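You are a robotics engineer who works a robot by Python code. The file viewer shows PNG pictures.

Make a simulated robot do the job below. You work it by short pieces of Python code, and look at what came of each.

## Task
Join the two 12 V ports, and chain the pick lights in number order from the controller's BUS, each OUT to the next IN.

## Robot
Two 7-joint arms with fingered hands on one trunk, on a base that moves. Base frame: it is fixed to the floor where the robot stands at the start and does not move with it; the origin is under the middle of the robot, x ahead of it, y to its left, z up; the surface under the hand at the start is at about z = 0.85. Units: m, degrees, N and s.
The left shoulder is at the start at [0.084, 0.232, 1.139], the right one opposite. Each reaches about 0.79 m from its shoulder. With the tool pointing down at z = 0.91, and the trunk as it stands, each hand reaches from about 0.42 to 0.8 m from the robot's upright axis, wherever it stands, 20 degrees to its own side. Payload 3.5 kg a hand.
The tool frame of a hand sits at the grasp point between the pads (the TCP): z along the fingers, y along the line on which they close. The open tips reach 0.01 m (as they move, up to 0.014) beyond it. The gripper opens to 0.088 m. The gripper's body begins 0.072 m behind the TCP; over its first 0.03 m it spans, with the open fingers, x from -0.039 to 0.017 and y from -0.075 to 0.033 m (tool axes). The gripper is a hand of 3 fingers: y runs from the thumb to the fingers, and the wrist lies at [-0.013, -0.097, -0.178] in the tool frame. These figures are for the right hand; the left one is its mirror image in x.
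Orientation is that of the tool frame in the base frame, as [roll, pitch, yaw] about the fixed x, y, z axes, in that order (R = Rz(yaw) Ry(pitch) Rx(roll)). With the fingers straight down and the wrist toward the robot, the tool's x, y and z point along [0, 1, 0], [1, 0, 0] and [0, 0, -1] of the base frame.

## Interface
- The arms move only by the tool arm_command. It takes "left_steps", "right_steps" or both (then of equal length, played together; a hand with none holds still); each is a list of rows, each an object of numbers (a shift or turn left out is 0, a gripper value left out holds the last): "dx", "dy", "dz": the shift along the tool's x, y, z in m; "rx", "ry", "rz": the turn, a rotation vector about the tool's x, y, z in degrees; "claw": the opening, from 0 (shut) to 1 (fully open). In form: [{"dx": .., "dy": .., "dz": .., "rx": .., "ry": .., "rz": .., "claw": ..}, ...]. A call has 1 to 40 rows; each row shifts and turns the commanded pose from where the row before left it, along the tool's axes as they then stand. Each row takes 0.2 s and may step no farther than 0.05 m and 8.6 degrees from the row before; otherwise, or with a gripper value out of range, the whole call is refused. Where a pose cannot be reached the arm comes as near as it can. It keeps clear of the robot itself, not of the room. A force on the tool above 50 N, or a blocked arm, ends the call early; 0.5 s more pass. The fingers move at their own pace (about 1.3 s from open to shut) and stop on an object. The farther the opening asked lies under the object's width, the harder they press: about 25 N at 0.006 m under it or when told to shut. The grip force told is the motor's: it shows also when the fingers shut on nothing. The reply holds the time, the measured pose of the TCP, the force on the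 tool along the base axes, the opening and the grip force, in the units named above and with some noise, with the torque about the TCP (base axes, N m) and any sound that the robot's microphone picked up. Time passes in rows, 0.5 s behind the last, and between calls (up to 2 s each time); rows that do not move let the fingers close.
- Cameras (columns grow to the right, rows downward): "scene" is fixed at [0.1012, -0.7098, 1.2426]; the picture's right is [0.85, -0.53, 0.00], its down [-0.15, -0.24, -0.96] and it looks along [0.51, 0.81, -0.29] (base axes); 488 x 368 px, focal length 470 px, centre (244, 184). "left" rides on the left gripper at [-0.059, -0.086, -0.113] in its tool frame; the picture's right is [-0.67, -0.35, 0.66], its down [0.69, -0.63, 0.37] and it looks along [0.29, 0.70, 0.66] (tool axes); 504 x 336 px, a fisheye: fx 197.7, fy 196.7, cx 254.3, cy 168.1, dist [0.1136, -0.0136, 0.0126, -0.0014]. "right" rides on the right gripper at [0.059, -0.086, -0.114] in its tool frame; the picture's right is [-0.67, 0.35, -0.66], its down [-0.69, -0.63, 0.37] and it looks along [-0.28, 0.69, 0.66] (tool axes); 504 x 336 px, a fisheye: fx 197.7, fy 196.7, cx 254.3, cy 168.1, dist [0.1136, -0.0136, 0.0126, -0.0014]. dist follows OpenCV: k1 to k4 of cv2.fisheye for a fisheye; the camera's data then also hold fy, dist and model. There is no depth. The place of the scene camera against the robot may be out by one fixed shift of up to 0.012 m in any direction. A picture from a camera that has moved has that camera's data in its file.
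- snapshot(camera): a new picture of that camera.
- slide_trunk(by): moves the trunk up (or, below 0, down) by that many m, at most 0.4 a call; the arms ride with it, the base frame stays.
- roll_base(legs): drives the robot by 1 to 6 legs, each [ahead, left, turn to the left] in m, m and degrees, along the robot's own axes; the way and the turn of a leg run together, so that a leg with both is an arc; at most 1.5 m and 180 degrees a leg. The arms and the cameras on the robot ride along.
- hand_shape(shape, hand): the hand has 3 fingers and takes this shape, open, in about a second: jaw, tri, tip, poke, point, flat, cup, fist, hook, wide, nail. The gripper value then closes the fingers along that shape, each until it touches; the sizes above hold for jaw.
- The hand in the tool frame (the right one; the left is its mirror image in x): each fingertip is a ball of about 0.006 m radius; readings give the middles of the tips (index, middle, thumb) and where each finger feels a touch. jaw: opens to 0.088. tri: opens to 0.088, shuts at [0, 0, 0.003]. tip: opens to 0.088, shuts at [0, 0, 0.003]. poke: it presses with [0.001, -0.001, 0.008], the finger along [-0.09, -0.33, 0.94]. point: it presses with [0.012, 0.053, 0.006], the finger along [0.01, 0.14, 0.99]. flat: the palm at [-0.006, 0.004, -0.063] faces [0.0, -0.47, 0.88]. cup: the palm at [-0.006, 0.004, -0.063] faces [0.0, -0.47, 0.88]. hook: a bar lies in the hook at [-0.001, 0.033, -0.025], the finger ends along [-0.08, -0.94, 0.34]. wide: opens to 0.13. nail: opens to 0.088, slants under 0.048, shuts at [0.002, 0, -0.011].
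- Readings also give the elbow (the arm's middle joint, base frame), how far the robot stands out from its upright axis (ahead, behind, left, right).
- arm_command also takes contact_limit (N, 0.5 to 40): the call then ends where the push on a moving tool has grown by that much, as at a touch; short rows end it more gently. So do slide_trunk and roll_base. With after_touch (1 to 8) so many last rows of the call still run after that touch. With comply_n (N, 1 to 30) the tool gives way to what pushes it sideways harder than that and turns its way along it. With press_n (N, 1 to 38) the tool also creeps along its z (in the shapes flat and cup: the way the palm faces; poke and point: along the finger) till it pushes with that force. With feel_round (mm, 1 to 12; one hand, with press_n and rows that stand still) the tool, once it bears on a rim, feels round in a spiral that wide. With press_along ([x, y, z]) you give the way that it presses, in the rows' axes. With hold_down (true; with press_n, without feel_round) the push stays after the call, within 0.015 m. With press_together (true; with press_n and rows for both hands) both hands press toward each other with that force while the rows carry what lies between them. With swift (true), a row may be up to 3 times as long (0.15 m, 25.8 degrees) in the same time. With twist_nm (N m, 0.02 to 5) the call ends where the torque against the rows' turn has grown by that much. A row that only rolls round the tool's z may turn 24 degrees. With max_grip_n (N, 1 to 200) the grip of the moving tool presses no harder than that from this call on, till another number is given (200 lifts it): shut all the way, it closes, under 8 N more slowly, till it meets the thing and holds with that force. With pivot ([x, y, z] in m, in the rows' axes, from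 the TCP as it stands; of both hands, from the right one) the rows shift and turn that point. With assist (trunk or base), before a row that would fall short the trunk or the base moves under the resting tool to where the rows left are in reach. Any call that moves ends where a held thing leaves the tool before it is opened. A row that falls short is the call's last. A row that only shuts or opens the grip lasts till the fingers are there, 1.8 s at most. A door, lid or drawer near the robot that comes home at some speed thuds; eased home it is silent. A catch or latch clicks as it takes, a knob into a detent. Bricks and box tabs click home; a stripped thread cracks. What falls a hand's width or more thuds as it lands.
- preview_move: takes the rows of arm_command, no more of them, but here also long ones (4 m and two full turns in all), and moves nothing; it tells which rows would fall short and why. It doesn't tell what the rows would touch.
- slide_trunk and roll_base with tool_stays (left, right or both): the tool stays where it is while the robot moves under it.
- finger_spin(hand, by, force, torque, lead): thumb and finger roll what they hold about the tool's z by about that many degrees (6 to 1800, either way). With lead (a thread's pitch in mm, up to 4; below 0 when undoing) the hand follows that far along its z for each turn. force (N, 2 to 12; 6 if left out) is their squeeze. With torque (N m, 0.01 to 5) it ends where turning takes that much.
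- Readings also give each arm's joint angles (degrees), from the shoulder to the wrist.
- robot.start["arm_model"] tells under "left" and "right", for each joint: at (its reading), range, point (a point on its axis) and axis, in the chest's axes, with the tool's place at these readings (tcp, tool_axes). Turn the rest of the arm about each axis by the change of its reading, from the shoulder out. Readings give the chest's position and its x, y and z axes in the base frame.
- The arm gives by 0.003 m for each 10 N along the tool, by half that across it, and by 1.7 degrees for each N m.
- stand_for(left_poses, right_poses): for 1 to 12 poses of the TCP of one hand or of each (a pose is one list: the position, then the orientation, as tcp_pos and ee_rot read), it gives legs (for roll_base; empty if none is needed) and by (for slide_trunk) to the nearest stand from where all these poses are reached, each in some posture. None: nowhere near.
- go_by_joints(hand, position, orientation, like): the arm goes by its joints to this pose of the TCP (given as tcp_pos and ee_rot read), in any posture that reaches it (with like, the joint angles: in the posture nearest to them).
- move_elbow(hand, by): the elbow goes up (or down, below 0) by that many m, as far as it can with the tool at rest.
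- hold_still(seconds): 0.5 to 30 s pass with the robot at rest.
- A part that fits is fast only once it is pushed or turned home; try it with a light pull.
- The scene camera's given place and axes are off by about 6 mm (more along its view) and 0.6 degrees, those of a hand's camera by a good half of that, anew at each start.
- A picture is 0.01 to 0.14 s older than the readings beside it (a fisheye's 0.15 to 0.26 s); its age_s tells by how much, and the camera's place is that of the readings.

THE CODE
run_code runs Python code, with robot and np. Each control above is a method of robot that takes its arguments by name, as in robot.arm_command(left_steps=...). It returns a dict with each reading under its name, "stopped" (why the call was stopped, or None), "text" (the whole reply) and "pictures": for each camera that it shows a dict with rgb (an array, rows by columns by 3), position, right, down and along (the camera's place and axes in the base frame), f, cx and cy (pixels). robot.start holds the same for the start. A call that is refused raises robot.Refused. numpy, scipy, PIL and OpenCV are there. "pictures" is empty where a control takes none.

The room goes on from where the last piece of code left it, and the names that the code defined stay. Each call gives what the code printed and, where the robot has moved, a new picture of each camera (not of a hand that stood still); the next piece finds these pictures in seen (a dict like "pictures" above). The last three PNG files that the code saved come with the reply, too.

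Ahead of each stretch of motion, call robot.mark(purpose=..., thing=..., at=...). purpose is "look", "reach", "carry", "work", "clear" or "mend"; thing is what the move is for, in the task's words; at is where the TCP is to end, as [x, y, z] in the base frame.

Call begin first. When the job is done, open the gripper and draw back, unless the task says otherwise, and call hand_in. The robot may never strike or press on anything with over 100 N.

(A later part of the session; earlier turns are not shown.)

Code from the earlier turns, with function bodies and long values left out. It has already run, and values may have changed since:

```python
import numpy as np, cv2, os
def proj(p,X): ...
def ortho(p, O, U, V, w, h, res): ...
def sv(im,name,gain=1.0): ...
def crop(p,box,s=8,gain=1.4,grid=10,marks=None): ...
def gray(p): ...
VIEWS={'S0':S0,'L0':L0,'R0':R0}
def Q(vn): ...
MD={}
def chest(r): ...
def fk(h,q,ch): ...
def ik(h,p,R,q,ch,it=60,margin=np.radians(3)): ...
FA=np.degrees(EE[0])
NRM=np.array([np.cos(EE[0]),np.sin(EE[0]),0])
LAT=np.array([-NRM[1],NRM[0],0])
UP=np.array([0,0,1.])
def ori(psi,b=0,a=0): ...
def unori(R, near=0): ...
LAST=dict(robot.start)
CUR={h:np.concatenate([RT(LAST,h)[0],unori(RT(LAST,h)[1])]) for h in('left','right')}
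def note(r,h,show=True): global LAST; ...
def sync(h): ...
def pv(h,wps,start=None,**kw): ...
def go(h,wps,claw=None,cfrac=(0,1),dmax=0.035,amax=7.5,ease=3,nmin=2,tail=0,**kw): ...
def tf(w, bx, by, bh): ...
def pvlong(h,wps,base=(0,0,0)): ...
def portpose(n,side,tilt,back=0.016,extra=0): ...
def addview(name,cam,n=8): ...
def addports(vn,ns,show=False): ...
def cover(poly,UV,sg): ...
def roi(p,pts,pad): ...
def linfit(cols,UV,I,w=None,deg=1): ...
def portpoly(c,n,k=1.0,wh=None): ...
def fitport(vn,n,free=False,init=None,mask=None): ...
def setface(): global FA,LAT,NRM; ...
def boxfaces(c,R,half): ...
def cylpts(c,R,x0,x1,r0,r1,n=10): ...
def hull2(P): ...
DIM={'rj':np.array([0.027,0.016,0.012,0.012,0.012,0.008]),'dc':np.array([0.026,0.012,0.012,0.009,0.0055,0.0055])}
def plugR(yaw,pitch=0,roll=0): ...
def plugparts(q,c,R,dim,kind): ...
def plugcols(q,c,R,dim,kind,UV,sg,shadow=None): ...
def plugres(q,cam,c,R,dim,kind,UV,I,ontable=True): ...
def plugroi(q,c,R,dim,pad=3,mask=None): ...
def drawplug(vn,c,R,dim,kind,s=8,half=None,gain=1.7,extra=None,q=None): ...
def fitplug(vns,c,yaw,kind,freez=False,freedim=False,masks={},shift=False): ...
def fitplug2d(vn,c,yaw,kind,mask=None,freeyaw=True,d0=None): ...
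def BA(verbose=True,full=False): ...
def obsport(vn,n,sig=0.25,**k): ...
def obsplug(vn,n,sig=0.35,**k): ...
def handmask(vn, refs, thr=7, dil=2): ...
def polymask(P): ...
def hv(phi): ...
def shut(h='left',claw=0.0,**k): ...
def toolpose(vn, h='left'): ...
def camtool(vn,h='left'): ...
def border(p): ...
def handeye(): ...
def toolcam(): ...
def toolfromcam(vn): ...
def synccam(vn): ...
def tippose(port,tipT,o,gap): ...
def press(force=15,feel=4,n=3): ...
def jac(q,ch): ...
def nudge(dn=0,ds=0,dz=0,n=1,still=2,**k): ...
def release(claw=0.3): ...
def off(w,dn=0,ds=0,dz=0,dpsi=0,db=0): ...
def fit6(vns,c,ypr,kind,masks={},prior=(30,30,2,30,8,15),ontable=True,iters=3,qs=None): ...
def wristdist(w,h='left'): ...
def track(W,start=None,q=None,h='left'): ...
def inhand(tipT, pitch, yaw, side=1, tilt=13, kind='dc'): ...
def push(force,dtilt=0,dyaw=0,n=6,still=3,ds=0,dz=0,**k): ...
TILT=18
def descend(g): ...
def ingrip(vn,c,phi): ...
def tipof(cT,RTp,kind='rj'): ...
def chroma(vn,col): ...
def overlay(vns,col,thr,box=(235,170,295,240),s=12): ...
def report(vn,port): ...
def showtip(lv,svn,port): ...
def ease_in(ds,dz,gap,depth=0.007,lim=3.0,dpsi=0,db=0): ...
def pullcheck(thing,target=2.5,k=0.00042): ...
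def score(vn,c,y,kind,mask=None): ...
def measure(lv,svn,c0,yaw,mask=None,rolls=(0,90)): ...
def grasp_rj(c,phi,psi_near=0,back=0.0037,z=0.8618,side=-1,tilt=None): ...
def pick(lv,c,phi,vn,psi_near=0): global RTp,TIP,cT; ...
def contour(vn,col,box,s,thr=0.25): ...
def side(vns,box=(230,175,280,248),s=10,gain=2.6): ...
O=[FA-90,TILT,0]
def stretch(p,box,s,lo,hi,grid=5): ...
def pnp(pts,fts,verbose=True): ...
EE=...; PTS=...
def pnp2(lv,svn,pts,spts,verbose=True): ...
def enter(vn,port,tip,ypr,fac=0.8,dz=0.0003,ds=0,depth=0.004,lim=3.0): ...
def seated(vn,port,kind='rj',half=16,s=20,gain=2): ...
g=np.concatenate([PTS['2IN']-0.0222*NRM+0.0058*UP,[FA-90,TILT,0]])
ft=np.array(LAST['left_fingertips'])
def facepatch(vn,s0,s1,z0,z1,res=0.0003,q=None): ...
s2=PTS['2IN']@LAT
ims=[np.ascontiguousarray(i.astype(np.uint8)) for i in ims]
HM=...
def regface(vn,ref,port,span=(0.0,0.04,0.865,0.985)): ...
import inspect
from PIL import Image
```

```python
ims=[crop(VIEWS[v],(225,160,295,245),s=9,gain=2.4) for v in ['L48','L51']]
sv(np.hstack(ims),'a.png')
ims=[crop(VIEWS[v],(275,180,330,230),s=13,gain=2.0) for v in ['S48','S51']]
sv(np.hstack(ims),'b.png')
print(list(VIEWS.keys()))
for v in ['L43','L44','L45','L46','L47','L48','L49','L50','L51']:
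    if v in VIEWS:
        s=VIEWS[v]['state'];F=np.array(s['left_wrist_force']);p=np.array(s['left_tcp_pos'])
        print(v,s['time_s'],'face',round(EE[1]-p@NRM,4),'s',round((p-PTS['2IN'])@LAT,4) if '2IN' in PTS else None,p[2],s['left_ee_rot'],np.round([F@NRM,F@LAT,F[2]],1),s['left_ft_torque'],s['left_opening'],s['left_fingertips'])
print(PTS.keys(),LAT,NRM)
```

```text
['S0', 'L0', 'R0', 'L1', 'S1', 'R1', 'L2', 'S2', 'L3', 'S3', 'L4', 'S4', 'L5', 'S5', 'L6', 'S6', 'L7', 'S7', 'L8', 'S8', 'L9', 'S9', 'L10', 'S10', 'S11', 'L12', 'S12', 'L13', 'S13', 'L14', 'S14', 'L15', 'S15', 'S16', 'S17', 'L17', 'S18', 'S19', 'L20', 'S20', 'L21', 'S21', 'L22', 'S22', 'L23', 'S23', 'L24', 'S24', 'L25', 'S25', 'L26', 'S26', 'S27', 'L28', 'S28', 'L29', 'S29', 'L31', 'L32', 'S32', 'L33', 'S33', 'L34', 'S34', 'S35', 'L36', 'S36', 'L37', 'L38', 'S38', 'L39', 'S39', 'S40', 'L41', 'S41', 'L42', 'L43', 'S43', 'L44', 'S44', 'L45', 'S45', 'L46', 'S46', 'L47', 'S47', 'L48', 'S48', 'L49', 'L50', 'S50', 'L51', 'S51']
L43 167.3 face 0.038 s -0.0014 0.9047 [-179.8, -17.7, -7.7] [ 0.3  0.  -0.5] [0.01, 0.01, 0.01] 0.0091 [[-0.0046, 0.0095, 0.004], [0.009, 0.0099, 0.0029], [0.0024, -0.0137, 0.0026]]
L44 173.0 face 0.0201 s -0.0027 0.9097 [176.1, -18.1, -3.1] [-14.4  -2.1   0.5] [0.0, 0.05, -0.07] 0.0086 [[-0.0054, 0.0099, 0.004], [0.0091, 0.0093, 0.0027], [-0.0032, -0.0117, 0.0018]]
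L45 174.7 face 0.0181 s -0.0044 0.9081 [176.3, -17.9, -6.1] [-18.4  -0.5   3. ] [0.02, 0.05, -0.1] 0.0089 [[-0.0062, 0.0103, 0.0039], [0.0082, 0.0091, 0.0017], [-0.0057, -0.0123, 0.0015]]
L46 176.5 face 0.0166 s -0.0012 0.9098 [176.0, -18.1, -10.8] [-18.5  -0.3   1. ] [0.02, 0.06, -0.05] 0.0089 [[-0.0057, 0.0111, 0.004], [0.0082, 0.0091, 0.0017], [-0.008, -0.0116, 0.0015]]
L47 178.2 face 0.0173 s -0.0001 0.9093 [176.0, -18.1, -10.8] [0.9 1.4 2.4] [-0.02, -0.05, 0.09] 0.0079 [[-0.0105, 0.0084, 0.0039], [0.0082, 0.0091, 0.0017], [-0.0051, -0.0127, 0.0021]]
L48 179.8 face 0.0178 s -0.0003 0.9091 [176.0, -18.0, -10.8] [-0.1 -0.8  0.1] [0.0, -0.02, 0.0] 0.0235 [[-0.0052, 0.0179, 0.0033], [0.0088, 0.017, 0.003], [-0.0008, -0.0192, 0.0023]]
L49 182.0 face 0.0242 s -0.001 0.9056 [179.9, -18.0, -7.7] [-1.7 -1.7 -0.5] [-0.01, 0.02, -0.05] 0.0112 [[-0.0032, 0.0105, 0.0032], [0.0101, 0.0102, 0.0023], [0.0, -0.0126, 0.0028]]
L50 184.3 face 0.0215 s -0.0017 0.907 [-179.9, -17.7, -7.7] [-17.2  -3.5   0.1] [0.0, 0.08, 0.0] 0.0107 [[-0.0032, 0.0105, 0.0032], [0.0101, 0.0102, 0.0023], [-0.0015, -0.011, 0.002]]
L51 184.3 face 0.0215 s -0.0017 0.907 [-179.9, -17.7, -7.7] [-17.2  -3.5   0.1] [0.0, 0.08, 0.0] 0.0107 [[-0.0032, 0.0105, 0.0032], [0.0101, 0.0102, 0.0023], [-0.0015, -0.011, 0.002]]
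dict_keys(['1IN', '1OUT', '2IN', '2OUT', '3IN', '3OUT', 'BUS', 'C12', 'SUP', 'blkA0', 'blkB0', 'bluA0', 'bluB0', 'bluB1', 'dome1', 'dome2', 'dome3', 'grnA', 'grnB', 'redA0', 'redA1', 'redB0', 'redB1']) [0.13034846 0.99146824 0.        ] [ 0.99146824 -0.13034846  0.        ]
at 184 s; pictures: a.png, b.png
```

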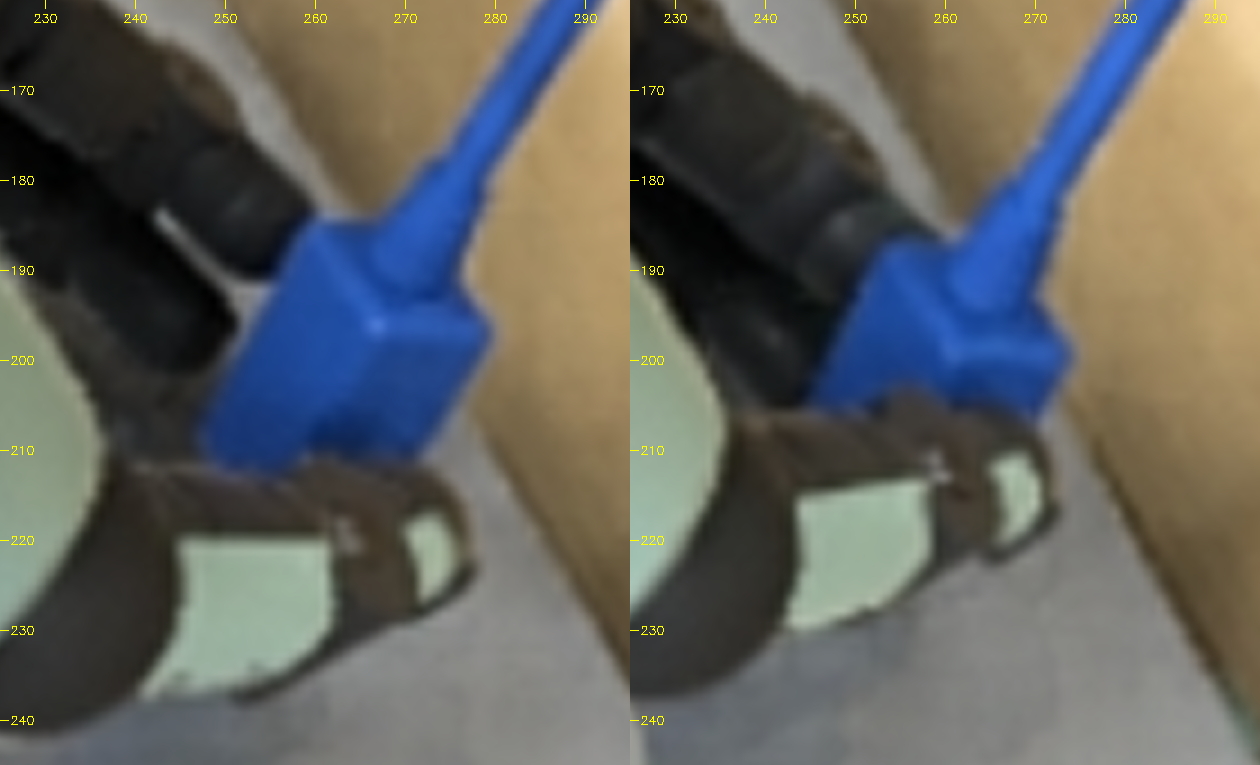

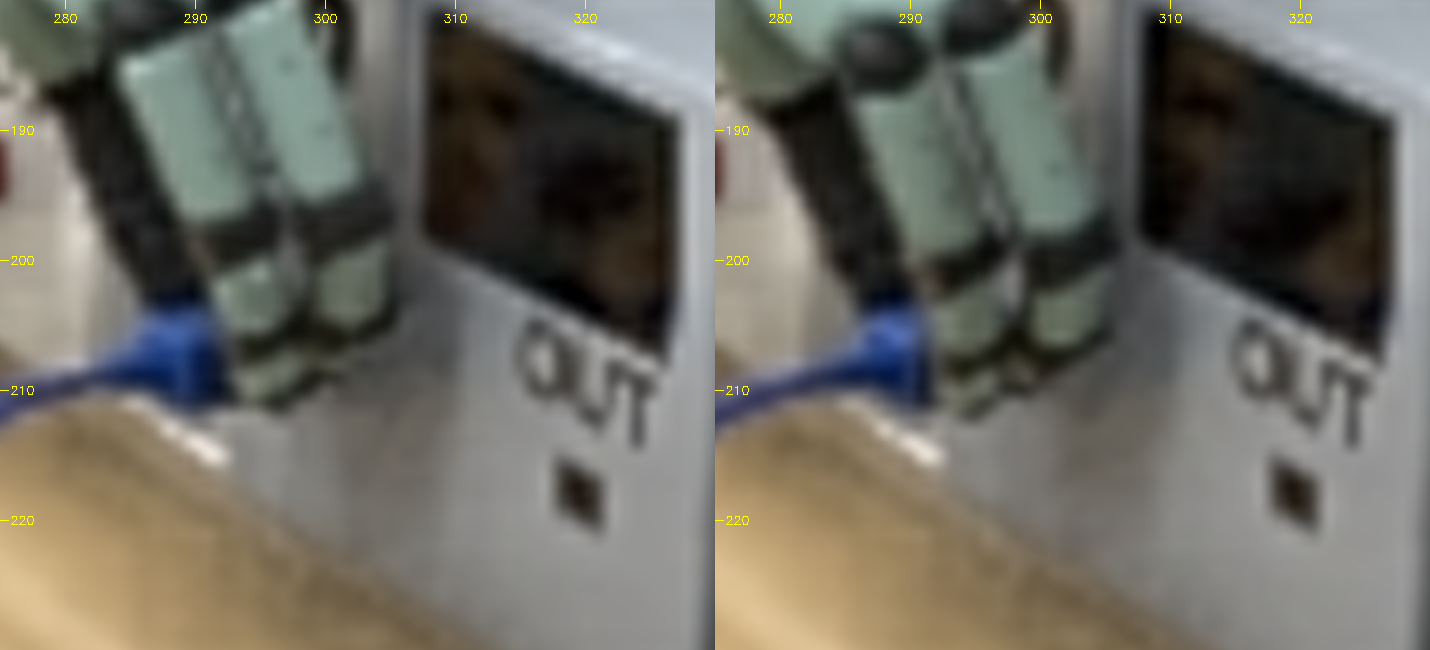

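```python
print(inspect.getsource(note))
for v in VIEWS:
    if v[0]=='L' and 'state' in VIEWS[v]:
        s=VIEWS[v]['state'];F=np.array(s['left_wrist_force']);p=np.array(s['left_tcp_pos'])
        if EE[1]-p@NRM<0.05:
            pn=min(['1IN','1OUT','2IN','BUS','C12','SUP'],key=lambda k:abs((p-PTS[k])@LAT));T=np.array(s['left_ft_torque'])
            print(v,s['time_s'],pn,'face',round(EE[1]-p@NRM,4),'s',round((p-PTS[pn])@LAT,4),p[2],s['left_ee_rot'],np.round([F@NRM,F@LAT,F[2]],1),np.round([T@NRM,T@LAT,T[2]],2),s['left_opening'],s['left_fingertips'])
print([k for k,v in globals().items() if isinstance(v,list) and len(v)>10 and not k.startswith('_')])
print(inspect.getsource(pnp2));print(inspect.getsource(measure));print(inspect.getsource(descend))
```

```text
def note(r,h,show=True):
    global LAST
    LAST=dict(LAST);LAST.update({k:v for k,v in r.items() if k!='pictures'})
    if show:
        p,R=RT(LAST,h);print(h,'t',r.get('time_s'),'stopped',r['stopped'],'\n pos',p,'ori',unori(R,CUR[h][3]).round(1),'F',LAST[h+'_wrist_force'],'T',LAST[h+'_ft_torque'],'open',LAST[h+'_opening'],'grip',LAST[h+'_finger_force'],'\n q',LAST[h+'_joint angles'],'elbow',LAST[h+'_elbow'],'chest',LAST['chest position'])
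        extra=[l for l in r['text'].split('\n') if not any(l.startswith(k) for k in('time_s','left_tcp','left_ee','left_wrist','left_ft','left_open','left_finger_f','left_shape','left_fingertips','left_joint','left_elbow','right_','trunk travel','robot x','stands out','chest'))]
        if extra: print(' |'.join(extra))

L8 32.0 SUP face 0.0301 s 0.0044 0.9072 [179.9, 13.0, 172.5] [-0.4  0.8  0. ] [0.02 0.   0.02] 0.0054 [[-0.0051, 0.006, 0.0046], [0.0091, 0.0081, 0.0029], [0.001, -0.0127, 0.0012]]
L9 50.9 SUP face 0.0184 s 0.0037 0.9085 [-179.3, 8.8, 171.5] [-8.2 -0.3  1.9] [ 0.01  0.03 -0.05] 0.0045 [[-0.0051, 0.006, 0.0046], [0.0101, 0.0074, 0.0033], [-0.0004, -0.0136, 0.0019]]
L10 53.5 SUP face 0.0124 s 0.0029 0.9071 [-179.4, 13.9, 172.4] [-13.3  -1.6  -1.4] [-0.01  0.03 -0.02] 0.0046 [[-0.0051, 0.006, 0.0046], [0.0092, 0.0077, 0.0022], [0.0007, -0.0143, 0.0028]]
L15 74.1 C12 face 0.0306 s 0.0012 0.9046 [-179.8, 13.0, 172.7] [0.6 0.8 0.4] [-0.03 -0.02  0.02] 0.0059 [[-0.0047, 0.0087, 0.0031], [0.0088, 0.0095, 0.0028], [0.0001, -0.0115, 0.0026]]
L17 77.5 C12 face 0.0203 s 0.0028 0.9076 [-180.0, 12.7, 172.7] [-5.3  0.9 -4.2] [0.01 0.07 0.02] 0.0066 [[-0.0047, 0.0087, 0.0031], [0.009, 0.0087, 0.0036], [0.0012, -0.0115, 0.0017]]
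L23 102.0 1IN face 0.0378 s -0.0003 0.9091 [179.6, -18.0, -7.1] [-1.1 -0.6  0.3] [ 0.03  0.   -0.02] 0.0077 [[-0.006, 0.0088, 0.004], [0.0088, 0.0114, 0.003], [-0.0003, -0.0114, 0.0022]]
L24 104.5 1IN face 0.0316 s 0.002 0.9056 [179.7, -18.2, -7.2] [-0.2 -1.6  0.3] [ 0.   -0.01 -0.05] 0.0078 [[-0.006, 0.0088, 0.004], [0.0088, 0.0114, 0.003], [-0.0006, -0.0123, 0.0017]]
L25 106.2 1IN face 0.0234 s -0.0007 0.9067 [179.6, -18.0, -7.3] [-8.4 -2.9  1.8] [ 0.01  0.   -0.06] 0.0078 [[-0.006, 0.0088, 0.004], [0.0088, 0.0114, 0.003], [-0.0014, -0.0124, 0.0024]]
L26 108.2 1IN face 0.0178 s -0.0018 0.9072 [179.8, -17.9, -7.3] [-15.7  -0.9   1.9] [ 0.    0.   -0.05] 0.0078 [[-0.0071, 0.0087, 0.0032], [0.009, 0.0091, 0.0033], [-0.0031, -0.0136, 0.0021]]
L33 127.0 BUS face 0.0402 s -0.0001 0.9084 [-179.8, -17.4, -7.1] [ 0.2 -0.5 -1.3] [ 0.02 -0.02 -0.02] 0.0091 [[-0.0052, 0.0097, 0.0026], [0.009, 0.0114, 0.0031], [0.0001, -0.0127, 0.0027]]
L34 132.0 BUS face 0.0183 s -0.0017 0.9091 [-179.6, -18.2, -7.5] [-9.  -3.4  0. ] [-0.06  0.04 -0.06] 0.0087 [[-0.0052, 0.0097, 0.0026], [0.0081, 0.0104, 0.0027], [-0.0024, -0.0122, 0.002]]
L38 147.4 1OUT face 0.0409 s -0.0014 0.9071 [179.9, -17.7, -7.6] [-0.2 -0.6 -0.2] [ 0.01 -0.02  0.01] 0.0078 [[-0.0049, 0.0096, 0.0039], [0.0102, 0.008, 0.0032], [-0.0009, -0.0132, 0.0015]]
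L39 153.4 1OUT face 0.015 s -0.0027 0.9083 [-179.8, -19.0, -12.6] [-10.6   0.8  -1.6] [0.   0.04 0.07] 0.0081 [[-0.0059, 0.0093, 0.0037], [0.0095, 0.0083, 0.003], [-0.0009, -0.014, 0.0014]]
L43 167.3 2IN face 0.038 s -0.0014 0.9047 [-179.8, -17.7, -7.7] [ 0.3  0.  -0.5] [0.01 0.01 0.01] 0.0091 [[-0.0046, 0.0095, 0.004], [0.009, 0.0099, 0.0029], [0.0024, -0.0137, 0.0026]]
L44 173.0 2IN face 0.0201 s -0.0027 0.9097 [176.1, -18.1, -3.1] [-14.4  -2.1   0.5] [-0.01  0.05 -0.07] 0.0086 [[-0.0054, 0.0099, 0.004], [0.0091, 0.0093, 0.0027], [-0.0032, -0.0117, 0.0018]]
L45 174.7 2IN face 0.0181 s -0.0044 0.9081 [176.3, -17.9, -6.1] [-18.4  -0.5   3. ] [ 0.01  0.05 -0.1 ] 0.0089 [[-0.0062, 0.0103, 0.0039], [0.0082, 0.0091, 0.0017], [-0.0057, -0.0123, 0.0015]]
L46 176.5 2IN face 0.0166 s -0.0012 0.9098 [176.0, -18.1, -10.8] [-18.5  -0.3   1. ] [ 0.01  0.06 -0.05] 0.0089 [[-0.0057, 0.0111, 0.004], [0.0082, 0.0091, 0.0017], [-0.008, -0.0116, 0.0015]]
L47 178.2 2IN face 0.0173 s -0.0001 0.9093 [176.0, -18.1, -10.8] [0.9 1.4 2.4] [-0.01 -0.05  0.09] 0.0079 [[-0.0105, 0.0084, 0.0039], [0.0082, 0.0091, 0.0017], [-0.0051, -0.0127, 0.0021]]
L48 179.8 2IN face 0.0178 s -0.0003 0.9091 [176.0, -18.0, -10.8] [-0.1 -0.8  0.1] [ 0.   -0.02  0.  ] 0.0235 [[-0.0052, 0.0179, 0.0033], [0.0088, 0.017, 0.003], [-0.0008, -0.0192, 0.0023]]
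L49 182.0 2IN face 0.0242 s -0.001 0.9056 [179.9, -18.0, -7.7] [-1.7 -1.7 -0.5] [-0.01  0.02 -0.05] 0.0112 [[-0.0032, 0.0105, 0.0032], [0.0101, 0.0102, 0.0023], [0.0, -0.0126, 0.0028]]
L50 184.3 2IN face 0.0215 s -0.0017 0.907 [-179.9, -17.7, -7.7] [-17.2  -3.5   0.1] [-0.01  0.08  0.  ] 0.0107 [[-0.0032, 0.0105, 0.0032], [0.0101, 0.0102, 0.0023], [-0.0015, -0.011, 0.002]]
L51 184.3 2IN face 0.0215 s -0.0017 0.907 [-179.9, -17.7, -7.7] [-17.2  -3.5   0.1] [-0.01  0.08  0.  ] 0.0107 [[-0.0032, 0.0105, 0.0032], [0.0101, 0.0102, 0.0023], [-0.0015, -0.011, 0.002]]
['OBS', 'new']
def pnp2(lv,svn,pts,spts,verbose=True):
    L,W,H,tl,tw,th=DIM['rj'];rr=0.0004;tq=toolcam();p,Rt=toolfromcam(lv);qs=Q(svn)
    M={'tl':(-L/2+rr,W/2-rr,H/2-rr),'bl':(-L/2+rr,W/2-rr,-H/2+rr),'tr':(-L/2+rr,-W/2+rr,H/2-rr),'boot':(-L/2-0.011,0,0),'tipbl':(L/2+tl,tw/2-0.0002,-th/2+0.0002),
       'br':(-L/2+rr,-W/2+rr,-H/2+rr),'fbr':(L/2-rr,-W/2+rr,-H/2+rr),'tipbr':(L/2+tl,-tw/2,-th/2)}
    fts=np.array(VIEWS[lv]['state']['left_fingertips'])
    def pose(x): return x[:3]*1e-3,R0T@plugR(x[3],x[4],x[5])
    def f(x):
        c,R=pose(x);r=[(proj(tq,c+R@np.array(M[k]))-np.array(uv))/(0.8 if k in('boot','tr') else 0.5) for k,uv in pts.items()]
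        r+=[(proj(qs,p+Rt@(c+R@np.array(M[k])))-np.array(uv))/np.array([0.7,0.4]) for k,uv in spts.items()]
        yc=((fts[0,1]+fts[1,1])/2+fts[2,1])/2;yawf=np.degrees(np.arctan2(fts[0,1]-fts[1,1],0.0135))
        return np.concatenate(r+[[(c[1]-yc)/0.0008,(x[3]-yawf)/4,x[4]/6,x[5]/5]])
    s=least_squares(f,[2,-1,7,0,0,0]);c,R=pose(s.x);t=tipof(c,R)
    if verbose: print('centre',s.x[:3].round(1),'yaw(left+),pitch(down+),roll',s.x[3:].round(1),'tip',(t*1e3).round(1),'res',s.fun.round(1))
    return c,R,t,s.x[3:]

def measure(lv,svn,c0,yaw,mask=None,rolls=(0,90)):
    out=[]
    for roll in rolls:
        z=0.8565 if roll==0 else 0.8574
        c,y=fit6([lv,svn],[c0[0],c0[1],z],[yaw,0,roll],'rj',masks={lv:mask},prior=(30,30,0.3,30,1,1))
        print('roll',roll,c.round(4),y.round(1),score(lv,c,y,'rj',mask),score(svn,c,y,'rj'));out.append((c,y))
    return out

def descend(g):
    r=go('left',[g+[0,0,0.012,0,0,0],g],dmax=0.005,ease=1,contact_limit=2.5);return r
at 184 s; pictures: none, as the robot has not moved
```

```python
robot.mark(purpose="work",thing="blue plug home into pick light 2 IN",at=list(map(float,CUR['left'][:3]+0.005*NRM)))
r=push(22,dyaw=-4,n=5,still=5)
print(r['left_wrist_force'],r['left_finger_force'],r['left_opening'])
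addview('L52','left');addview('S52','scene')
ims=[crop(VIEWS[v],(225,160,295,245),s=9,gain=2.4) for v in ['L51','L52']]
sv(np.hstack(ims),'a.png')
ims=[crop(VIEWS[v],(275,180,330,230),s=13,gain=2.0) for v in ['S51','S52']]
sv(np.hstack(ims),'b.png')
```

```text
t 186.5 stop None F n,s,z [-19.    1.3   0.1] T n,s,z [ 0.04  0.08 -0.15] moved n,s,z mm [ 6.1  1.8 -0.3] TCP to face 0.0154 [-1.018e+02  1.800e+01  1.000e-01] [[-0.0032, 0.0105, 0.0032], [0.0101, 0.0102, 0.0023], [-0.0038, -0.0117, 0.0017]] ['heard: snap']
[-18.7, 3.8, 0.1] 24.7 0.0108
at 187 s; pictures: scene, left, a.png, b.png
```

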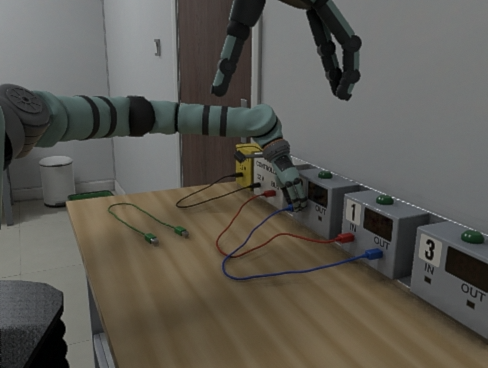

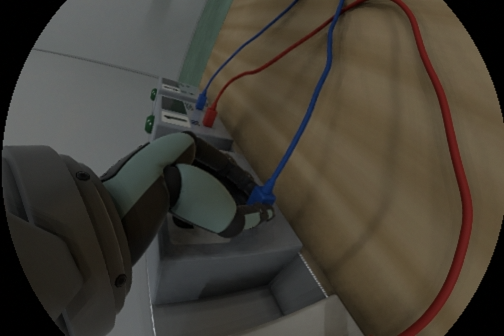

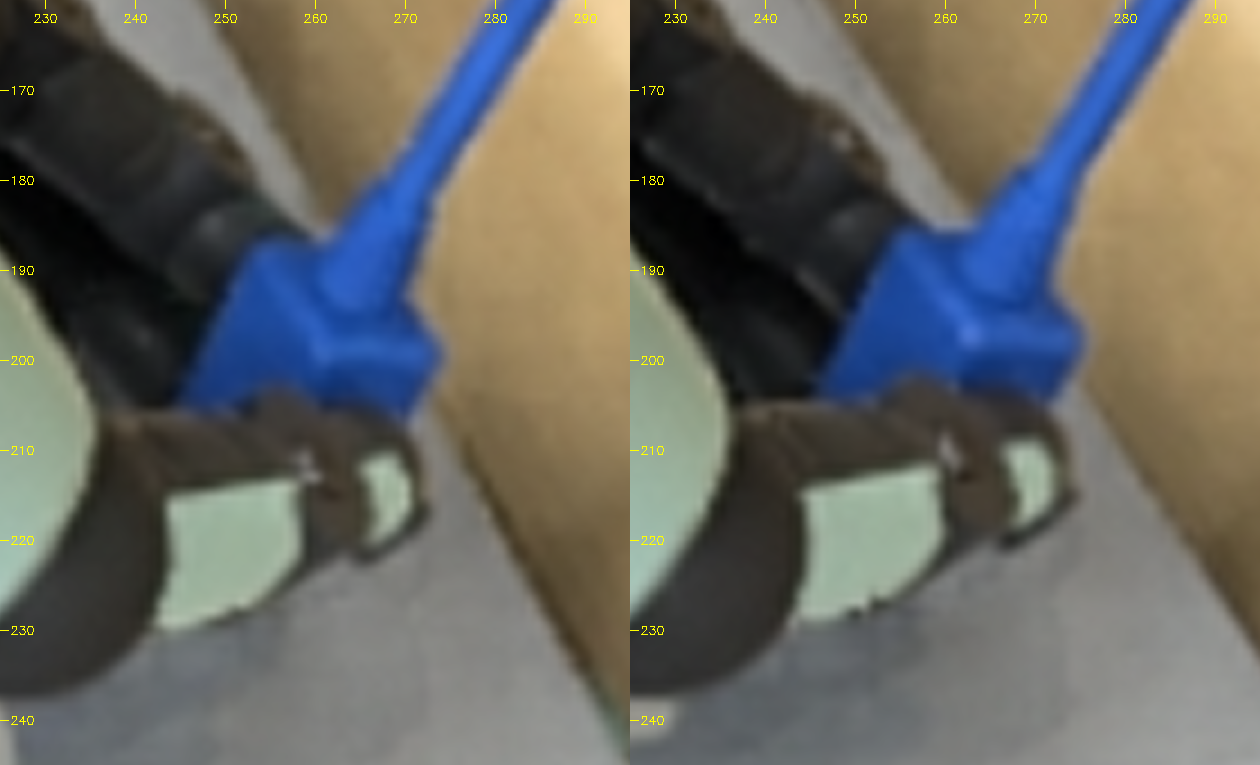

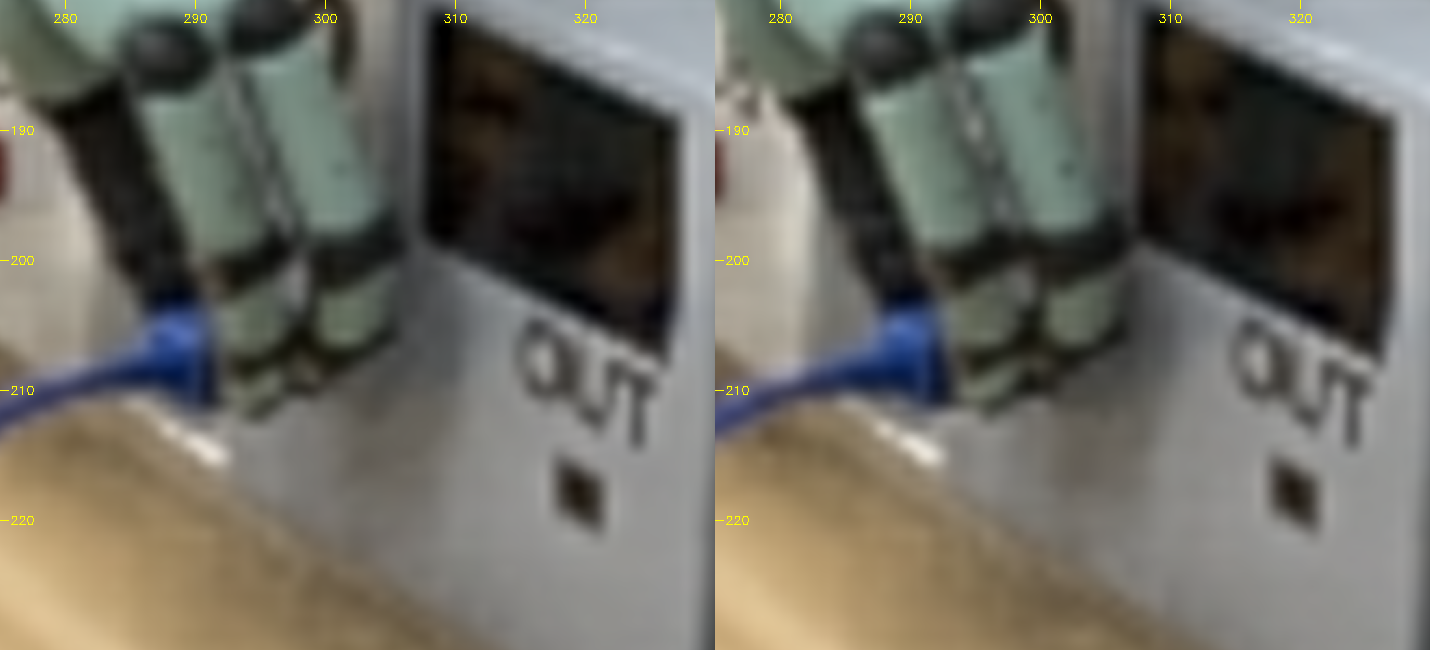

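```python
f=pullcheck("the blue plug in pick light 2 IN",k=0.00036)
print(f,LAST['left_fingertips'],LAST['left_finger_force'])
```

```text
t 187.8 stop None F n,s,z [-3.9 -0.9 -0.1] now -2.8 TCP to face 0.0166 s 0.1661 z 0.9061 []
t 188.6 stop None F n,s,z [1.5 0.4 0.5] now 2.0 TCP to face 0.0167 s 0.166 z 0.9064 []
1.990839389167325 [[-0.0042, 0.0101, 0.0036], [0.0101, 0.0102, 0.0023], [-0.0032, -0.0116, 0.0017]] 24.8
at 189 s; pictures: scene
```

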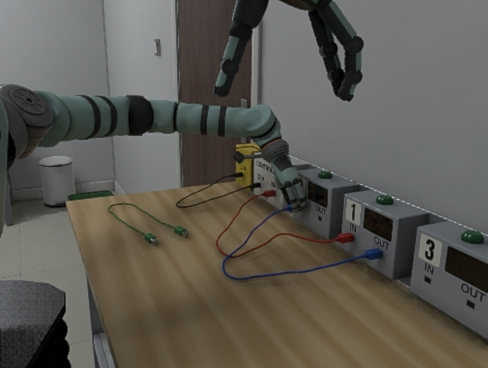

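```python
rng=np.random.default_rng(1)
def sols(w,ch=None,n=150,h='left',mg=2):
    ch=chest(LAST) if ch is None else ch;m=MD[h];out=[]
    for i in range(n):
        q0=m['rng'][:,0]+rng.random(7)*(m['rng'][:,1]-m['rng'][:,0])
        q,e=ik(h,w[:3],ori(*w[3:]),q0,ch,it=80,margin=np.radians(mg))
        if e<1e-3:
            P=fk(h,q,ch)[2];out.append(np.concatenate([np.degrees(q),P[3],[np.degrees(np.minimum(q-m['rng'][:,0],m['rng'][:,1]-q)).min()]]))
    return np.array(out)
np.set_printoptions(suppress=True,linewidth=200)
gA=grasp_rj(PTS['grnA'],-80,-170);gB=grasp_rj(PTS['grnB'],-85,-170)
TIPn=np.array([0.0262,-0.0015,0.014])
p2=tippose('2OUT',TIPn,O,-0.012);p3=tippose('3IN',TIPn,O,-0.012)
def show(w,name,ch=None):
    S=sols(w,ch);print(name,np.round(w,3),len(S))
    if len(S)==0:return
    for sg3 in (1,):
      for sg in(-1,1):
        T=S[(np.sign(S[:,5])==sg)]
        if len(T)==0: continue
        T=T[np.argsort(T[:,9])]
        for t in T[np.unique(np.round(np.linspace(0,len(T)-1,7)).astype(int))]: print('  ',t[:7].round(0),t[7:10].round(2),t[10].round(0))
show(gA,'gA');show(p2,'2OUT');show(p3,'3IN');show(gB,'gB')
```

```text
gA [   0.495    0.185    0.862 -170.      18.       0.   ] 90
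   [   8.   67.    7.  100.  162. -140.  -74.] [0.34 0.4  1.  ] 2.0
   [   8.   67.    7.  100.  162. -140.  -74.] [0.34 0.4  1.  ] 2.0
   [   7.   71.    4.  100.  160. -132.  -81.] [0.35 0.41 1.02] 4.0
   [  98.   13.  123.  102.  -53. -139.  170.] [0.45 0.   1.12] 2.0
   [ 104.   17.  130.  101.  -67. -126.  164.] [0.45 0.01 1.15] 8.0
   [ 114.   28.  143.  101.  -90. -105.  160.] [0.46 0.05 1.21] 4.0
   [ -48.  145.   -0.   95. -154.  -77. -164.] [0.42 0.27 1.27] 2.0
   [  10.   59.   13.  100. -150.  162.  -18.] [0.34 0.38 0.97] 2.0
   [   8.   68.    7.  100. -124.  139.   -1.] [0.34 0.4  1.01] 25.0
   [   7.   79.   -3.  100. -103.  120.    6.] [0.35 0.41 1.06] 44.0
   [ 101.   15.  126.  102.   23.  133. -111.] [0.45 0.01 1.13] 21.0
   [  92.  101. -116.  102.  -62.   85.    1.] [0.39 0.38 1.2 ] 31.0
   [ 116.   97. -145.  101.  -55.   80.   -3.] [0.4  0.36 1.23] 2.0
   [-48. 145.  -0.  95. -17.  77. -28.] [0.42 0.26 1.27] 2.0
2OUT [  0.717  -0.009   0.907 -97.528  18.      0.   ] 95
   [  54.   26.   25.   72.   83. -123.  -36.] [0.43 0.14 0.95] 41.0
   [  75.    5.   72.   73.   42. -138.  -59.] [0.42 0.01 1.01] 26.0
   [ 53.  58. -23.  72. 110. -81. -41.] [0.46 0.26 1.03] 54.0
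   [ 60.  67. -44.  72. 120. -67. -47.] [0.47 0.28 1.08] 44.0
   [ 79.  74. -77.  73. 138. -51. -59.] [0.47 0.27 1.14] 26.0
   [  98.   73. -110.   73.  162.  -41.  -77.] [0.47 0.25 1.19] 2.0
   [ 115.   64. -145.   72. -155.  -39. -105.] [0.47 0.2  1.24] 2.0
   [ 58.  18.  38.  72. 159. 132.  45.] [0.43 0.1  0.96] 5.0
   [  50.   40.    6.   72. -152.  106.   77.] [0.44 0.2  0.97] 12.0
   [  57.   63.  -35.   72. -105.   73.   95.] [0.46 0.27 1.06] 59.0
   [101.   7. 116.  73.  91. 113.   7.] [ 0.43 -0.02  1.13] 30.0
   [  93.   74. -102.   73.  -47.   43.   86.] [0.47 0.26 1.18] 45.0
   [ 110.   68. -133.   72.  -11.   38.   66.] [0.47 0.22 1.22] 14.0
   [ 115.   64. -145.   72.    5.   39.   55.] [0.47 0.2  1.24] 2.0
3IN [  0.678  -0.306   0.907 -97.528  18.      0.   ] 99
   [ 92.   5.  51.  14.  13. -71. -57.] [ 0.42 -0.03  1.1 ] 12.0
   [ 90.   9.   5.  13.  55. -69. -52.] [ 0.42 -0.02  1.1 ] 11.0
   [ 92.  15. -47.  13. 104. -63. -50.] [ 0.43 -0.02  1.11] 11.0
   [ 94.  16. -72.  14. 127. -59. -52.] [ 0.43 -0.02  1.11] 12.0
   [  98.   16. -105.   13.  162.  -56.  -57.] [ 0.43 -0.02  1.11] 2.0
   [ 101.   14. -145.   13. -154.  -55.  -63.] [ 0.43 -0.03  1.11] 2.0
   [ 101.   14. -138.   13. -162.  -54.  -62.] [ 0.43 -0.02  1.11] 2.0
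   [ 93.   5.  56.  14. 150.  71.  83.] [ 0.42 -0.03  1.1 ] 12.0
   [  90.   10.    2.   13. -160.   69.   90.] [ 0.42 -0.02  1.1 ] 4.0
   [ 94.   4.  72.  14. 136.  70.  81.] [ 0.42 -0.03  1.1 ] 12.0
   [ 92.   6.  43.  12. 162.  71.  85.] [ 0.42 -0.03  1.1 ] 2.0
   [ 95.  14. -68.   9. -87.  61.  93.] [ 0.42 -0.03  1.11] 7.0
   [  98.   16. -106.   14.  -46.   55.   94.] [ 0.43 -0.02  1.11] 12.0
   [ 101.   15. -134.   13.  -15.   54.   90.] [ 0.43 -0.02  1.11] 11.0
gB [   0.425    0.179    0.862 -175.      18.       0.   ] 100
   [  -3.   64.   14.  116.  162. -140.  -69.] [0.3  0.42 0.99] 2.0
   [  90.   -1.  114.  118.  -36. -156.  167.] [ 0.41 -0.03  1.05] 5.0
   [  92.    0.  117.  118.  -44. -147.  161.] [ 0.41 -0.03  1.07] 11.0
   [ 102.    7.  127.  118.  -66. -125.  148.] [ 0.43 -0.03  1.13] 20.0
   [ 110.   14.  136.  118.  -80. -109.  144.] [ 0.44 -0.01  1.18] 11.0
   [  83.  108. -107.  118.  157.  -79. -127.] [0.36 0.4  1.21] 7.0
   [119.  25. 145. 117. -97. -91. 144.] [0.45 0.03 1.23] 2.0
   [   0.   55.   18.  116. -148.  162.  -13.] [0.3  0.4  0.95] 2.0
   [  -2.   62.   15.  116. -130.  144.    1.] [0.3  0.41 0.98] 20.0
   [  88.   -2.  112.  118.    6.  162. -153.] [ 0.4  -0.03  1.05] 2.0
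   [ 31. 108. -52. 118. -67.  82.   9.] [0.36 0.41 1.2 ] 26.0
   [ 112.  107. -138.  117.  -67.   78.    7.] [0.37 0.39 1.21] 9.0
   [119.  25. 145. 117.  29.  91. -91.] [0.45 0.03 1.23] 2.0
   [-37. 145.  -8. 113. -17.  65. -25.] [0.4  0.27 1.29] 2.0
at 189 s; pictures: none, as the robot has not moved
```

```python
ch=chest(LAST);q_now=np.radians(LAST['left_joint angles'])
sync('left');st=CUR['left'].copy()
up=off(st,-0.012,0,0.028)
def simflip(S,G,like,show=True):
    tr=track([up,S]);qs=np.radians(tr[-1][0])
    qg,e=ik('left',G[:3],ori(*G[3:]),np.radians(like),ch)
    if show: print('qs',np.degrees(qs).round(),'qg',np.degrees(qg).round(),e)
    for u in np.linspace(0,1,11):
        q=qs+(qg-qs)*u;p,R,P,A=fk('left',q,ch);cam=p+R@np.array([-0.059,-0.086,-0.113])
        d=G[:3]-S[:3];t=np.clip((p-S[:3])@d/(d@d),0,1);dev=np.linalg.norm(p-S[:3]-t*d)
        print(round(u,1),p.round(3),'n',round(p@NRM,3),'dev',round(dev,3),'cam',cam.round(2),'wrist',P[6].round(2),'zaxis',R[:,2].round(2))
G=gA+[0,0,0.085,0,0,0]
simflip(np.array([0.62,0.11,0.99,-120,18,0]),G,[60,95,-70,100,-70,90,5])
simflip(np.array([0.55,0.15,0.99,-135,18,0]),G,[60,95,-70,100,-70,90,5])
print(track([up,[0.62,0.11,0.99,-120,18,0],G]))
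```

```text
qs [ 51.  97. -42.  92. 158. -79. -71.] qg [ 62. 109. -69. 105. -69. 102.   4.] 6.535871717591165e-06
0.0 [0.619 0.108 0.989] n 0.599 dev 0.003 cam [0.58 0.23 1.08] wrist [0.63 0.18 1.12] zaxis [ 0.26 -0.16 -0.95]
0.1 [0.679 0.129 0.981] n 0.657 dev 0.063 cam [0.59 0.22 1.07] wrist [0.64 0.18 1.11] zaxis [ 0.47  0.03 -0.88]
0.2 [0.734 0.145 1.   ] n 0.709 dev 0.12 cam [0.61 0.22 1.06] wrist [0.65 0.19 1.12] zaxis [ 0.68  0.13 -0.72]
0.3 [0.771 0.144 1.038] n 0.745 dev 0.162 cam [0.64 0.22 1.05] wrist [0.66 0.19 1.12] zaxis [ 0.85  0.12 -0.52]
0.4 [0.78  0.124 1.079] n 0.757 dev 0.183 cam [0.65 0.21 1.06] wrist [0.66 0.19 1.13] zaxis [ 0.95  0.   -0.3 ]
0.5 [0.758 0.09  1.106] n 0.74 dev 0.182 cam [0.66 0.2  1.06] wrist [0.64 0.18 1.14] zaxis [ 0.97 -0.22 -0.14]
0.6 [0.711 0.056 1.106] n 0.697 dev 0.156 cam [0.65 0.19 1.06] wrist [0.63 0.18 1.13] zaxis [ 0.87 -0.49 -0.09]
0.7 [0.649 0.042 1.076] n 0.637 dev 0.113 cam [0.63 0.19 1.05] wrist [0.61 0.18 1.12] zaxis [ 0.68 -0.71 -0.2 ]
0.8 [0.585 0.06  1.027] n 0.573 dev 0.071 cam [0.61 0.21 1.04] wrist [0.58 0.19 1.11] zaxis [ 0.44 -0.78 -0.45]
0.9 [0.532 0.111 0.978] n 0.513 dev 0.046 cam [0.58 0.25 1.03] wrist [0.57 0.2  1.09] zaxis [ 0.22 -0.64 -0.74]
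1.0 [0.495 0.185 0.947] n 0.466 dev 0.0 cam [0.56 0.29 1.04] wrist [0.55 0.23 1.08] zaxis [ 0.05 -0.3  -0.95]
qs [ 42. 111. -43. 102. 163. -83. -92.] qg [ 62. 109. -69. 105. -69. 102.   4.] 6.535871717591165e-06
0.0 [0.566 0.178 0.974] n 0.538 dev 0.034 cam [0.56 0.29 1.08] wrist [0.58 0.22 1.12] zaxis [ 0.31 -0.09 -0.94]
0.1 [0.63  0.199 0.966] n 0.599 dev 0.097 cam [0.57 0.29 1.07] wrist [0.6  0.23 1.11] zaxis [ 0.53  0.11 -0.84]
0.2 [0.691 0.21  0.983] n 0.658 dev 0.153 cam [0.59 0.29 1.06] wrist [0.61 0.23 1.11] zaxis [ 0.72  0.22 -0.65]
0.3 [0.736 0.201 1.02 ] n 0.704 dev 0.195 cam [0.61 0.28 1.06] wrist [0.63 0.23 1.12] zaxis [ 0.87  0.2  -0.44]
0.4 [0.755 0.171 1.06 ] n 0.726 dev 0.218 cam [0.63 0.26 1.06] wrist [0.63 0.22 1.12] zaxis [ 0.97  0.07 -0.24]
0.5 [0.742 0.127 1.089] n 0.719 dev 0.217 cam [0.64 0.24 1.06] wrist [0.62 0.21 1.13] zaxis [ 0.98 -0.17 -0.1 ]
0.6 [0.701 0.085 1.092] n 0.683 dev 0.193 cam [0.64 0.22 1.06] wrist [0.61 0.2  1.13] zaxis [ 0.89 -0.45 -0.07]
0.7 [0.641 0.062 1.067] n 0.628 dev 0.148 cam [0.62 0.21 1.05] wrist [0.59 0.19 1.12] zaxis [ 0.7  -0.68 -0.19]
0.8 [0.58  0.072 1.023] n 0.565 dev 0.09 cam [0.6  0.22 1.03] wrist [0.58 0.2  1.1 ] zaxis [ 0.46 -0.77 -0.44]
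0.9 [0.529 0.117 0.977] n 0.509 dev 0.041 cam [0.58 0.25 1.03] wrist [0.56 0.21 1.09] zaxis [ 0.23 -0.64 -0.73]
1.0 [0.495 0.185 0.947] n 0.466 dev 0.0 cam [0.56 0.29 1.04] wrist [0.55 0.23 1.08] zaxis [ 0.05 -0.3  -0.95]
[([60, 80, -48, 73, 139, -70, -61], np.float64(0.0)), ([58, 85, -47, 80, 142, -71, -60], np.float64(0.0)), ([56, 89, -45, 85, 147, -74, -62], np.float64(0.0)), ([53, 94, -43, 89, 153, -77, -67], np.float64(0.0)), ([50, 98, -41, 93, 159, -80, -73], np.float64(0.0)), ([41, 100, -33, 95, 163, -84, -78], np.float64(0.005)), ([23, 96, -11, 96, 163, -94, -76], np.float64(0.005)), ([15, 89, 3, 98, 163, -107, -70], np.float64(0.004)), ([13, 84, 8, 99, 163, -118, -67], np.float64(0.019)), ([9, 87, 8, 100, 163, -119, -74], np.float64(0.038)), ([6, 91, 6, 101, 163, -119, -83], np.float64(0.051)), ([5, 95, 2, 102, 163, -119, -92], np.float64(0.056))]
at 189 s; pictures: none, as the robot has not moved
```

```python
def flipcost(S,G,like):
    tr=track([up,S]);qs=np.radians(tr[-1][0]);e0=max(t[1] for t in tr)
    qg,e=ik('left',G[:3],ori(*G[3:]),np.radians(like),ch)
    Ps=np.array([fk('left',qs+(qg-qs)*u,ch)[0] for u in np.linspace(0,1,21)])
    d=G[:3]-S[:3];t=np.clip((Ps-S[:3])@d/(d@d),0,1);dev=np.linalg.norm(Ps-S[:3]-np.outer(t,d),axis=1).max()
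    return round(e0,3),round(e,3),round(dev,3),'nmax',round((Ps@NRM).max(),3),'z there',round(Ps[np.argmax(Ps@NRM),2],3),'zmin',round(Ps[:,2].min(),3),np.degrees(qs).round(),np.degrees(qg).round()
for S in ([0.56,0.09,0.99,-100,18,0],[0.58,0.09,1.0,-100,18,0],[0.54,0.10,1.0,-105,18,0],[0.56,0.08,1.0,-90,18,0],[0.60,0.08,1.0,-100,18,0]):
    for like in ([60,95,-70,100,-70,90,5],[7,79,-3,100,-103,120,6],[92,101,-116,102,-62,85,1]):
        print(S,flipcost(np.array(S,float),G,like))
```

```text
[0.56, 0.09, 0.99, -100, 18, 0] (np.float64(0.0), np.float64(0.0), np.float64(0.161), 'nmax', np.float64(0.671), 'z there', np.float64(1.078), 'zmin', np.float64(0.947), array([ 47., 112., -45., 118., 142., -46., -54.]), array([ 62., 109., -69., 105., -69., 102.,   4.]))
[0.56, 0.09, 0.99, -100, 18, 0] (np.float64(0.0), np.float64(0.0), np.float64(0.2), 'nmax', np.float64(0.665), 'z there', np.float64(1.103), 'zmin', np.float64(0.947), array([ 47., 112., -45., 118., 142., -46., -54.]), array([  6.,  88.,   6., 102., -97., 127.,   8.]))
[0.56, 0.09, 0.99, -100, 18, 0] (np.float64(0.0), np.float64(0.0), np.float64(0.162), 'nmax', np.float64(0.674), 'z there', np.float64(1.077), 'zmin', np.float64(0.947), array([ 47., 112., -45., 118., 142., -46., -54.]), array([ 103.,  109., -112.,  105.,  -70.,  102.,    3.]))
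[0.58, 0.09, 1.0, -100, 18, 0] (np.float64(0.0), np.float64(0.0), np.float64(0.161), 'nmax', np.float64(0.691), 'z there', np.float64(1.09), 'zmin', np.float64(0.947), array([ 50., 109., -44., 113., 143., -52., -52.]), array([ 62., 109., -69., 105., -69., 102.,   4.]))
[0.58, 0.09, 1.0, -100, 18, 0] (np.float64(0.0), np.float64(0.0), np.float64(0.198), 'nmax', np.float64(0.687), 'z there', np.float64(1.115), 'zmin', np.float64(0.947), array([ 50., 109., -44., 113., 143., -52., -52.]), array([  6.,  88.,   6., 102., -97., 127.,   8.]))
[0.58, 0.09, 1.0, -100, 18, 0] (np.float64(0.0), np.float64(0.0), np.float64(0.162), 'nmax', np.float64(0.693), 'z there', np.float64(1.089), 'zmin', np.float64(0.947), array([ 50., 109., -44., 113., 143., -52., -52.]), array([ 103.,  109., -112.,  105.,  -70.,  102.,    3.]))
[0.54, 0.1, 1.0, -105, 18, 0] (np.float64(0.0), np.float64(0.0), np.float64(0.176), 'nmax', np.float64(0.668), 'z there', np.float64(1.086), 'zmin', np.float64(0.947), array([ 46., 118., -45., 120., 153., -47., -65.]), array([ 62., 109., -69., 105., -69., 102.,   4.]))
[0.54, 0.1, 1.0, -105, 18, 0] (np.float64(0.0), np.float64(0.0), np.float64(0.209), 'nmax', np.float64(0.662), 'z there', np.float64(1.108), 'zmin', np.float64(0.947), array([ 46., 118., -45., 120., 153., -47., -65.]), array([  6.,  88.,   6., 102., -97., 127.,   8.]))
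[0.54, 0.1, 1.0, -105, 18, 0] (np.float64(0.0), np.float64(0.0), np.float64(0.177), 'nmax', np.float64(0.67), 'z there', np.float64(1.084), 'zmin', np.float64(0.947), array([ 46., 118., -45., 120., 153., -47., -65.]), array([ 103.,  109., -112.,  105.,  -70.,  102.,    3.]))
[0.56, 0.08, 1.0, -90, 18, 0] (np.float64(0.0), np.float64(0.0), np.float64(0.149), 'nmax', np.float64(0.654), 'z there', np.float64(1.084), 'zmin', np.float64(0.947), array([ 52., 113., -46., 122., 127., -43., -32.]), array([ 62., 109., -69., 105., -69., 102.,   4.]))
[0.56, 0.08, 1.0, -90, 18, 0] (np.float64(0.0), np.float64(0.0), np.float64(0.19), 'nmax', np.float64(0.645), 'z there', np.float64(1.104), 'zmin', np.float64(0.947), array([ 52., 113., -46., 122., 127., -43., -32.]), array([  6.,  88.,   6., 102., -97., 127.,   8.]))
[0.56, 0.08, 1.0, -90, 18, 0] (np.float64(0.0), np.float64(0.0), np.float64(0.15), 'nmax', np.float64(0.656), 'z there', np.float64(1.083), 'zmin', np.float64(0.947), array([ 52., 113., -46., 122., 127., -43., -32.]), array([ 103.,  109., -112.,  105.,  -70.,  102.,    3.]))
[0.6, 0.08, 1.0, -100, 18, 0] (np.float64(0.0), np.float64(0.0), np.float64(0.157), 'nmax', np.float64(0.708), 'z there', np.float64(1.088), 'zmin', np.float64(0.947), array([ 53., 104., -45., 108., 140., -56., -49.]), array([ 62., 109., -69., 105., -69., 102.,   4.]))
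[0.6, 0.08, 1.0, -100, 18, 0] (np.float64(0.0), np.float64(0.0), np.float64(0.191), 'nmax', np.float64(0.706), 'z there', np.float64(1.112), 'zmin', np.float64(0.947), array([ 53., 104., -45., 108., 140., -56., -49.]), array([  6.,  88.,   6., 102., -97., 127.,   8.]))
[0.6, 0.08, 1.0, -100, 18, 0] (np.float64(0.0), np.float64(0.0), np.float64(0.159), 'nmax', np.float64(0.711), 'z there', np.float64(1.088), 'zmin', np.float64(0.947), array([ 53., 104., -45., 108., 140., -56., -49.]), array([ 103.,  109., -112.,  105.,  -70.,  102.,    3.]))
at 189 s; pictures: none, as the robot has not moved
```

```python
S=np.array([0.578,0.09,0.99,-100,18,0])
robot.mark(purpose="clear",thing="blue plug in pick light 2 IN",at=list(map(float,S[:3])))
release(0.33)
st=CUR['left'].copy();W=[off(st,-0.012,0,0.028),off(st,-0.05,0.005,0.062),S]
r=pv('left',W)
if r['text'].startswith('every') or 'every' in r['text'][:40]:
    go('left',W,ease=2)
addview('L53','left');addview('S53','scene')
sv(np.hstack([seated('L53','2IN',half=20,s=15),seated('S53','2IN',half=20,s=15)]),'a.png')
sv(np.hstack([drawplug('S53',PTS[k],plugR(ph),DIM['rj'],'rj',half=20,s=15) for k,ph in(('grnA',-80),('grnB',-85))]),'b.png')
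```

```text
open 0.0276 [-0.2, -0.5, 0.4] []
preview 8 rows: every row is in reach
left t 191.7 stopped None 
 pos [0.5789 0.091  0.9882] ori [-99.8  18.3   0.2] F [-0.2, -0.3, 0.3] T [-0.01, 0.01, 0.03] open 0.0292 grip 0.1 
 q [46.1, 109.6, -42.2, 114.2, 141.5, -48.7, -53.1] elbow [0.3563, 0.4009, 1.2183] chest [0.0205, -0.0112, 1.1256]
left joints allow a turn about the tool's z of: [220.0, -20.0]
at 192 s; pictures: scene, left, a.png, b.png
```

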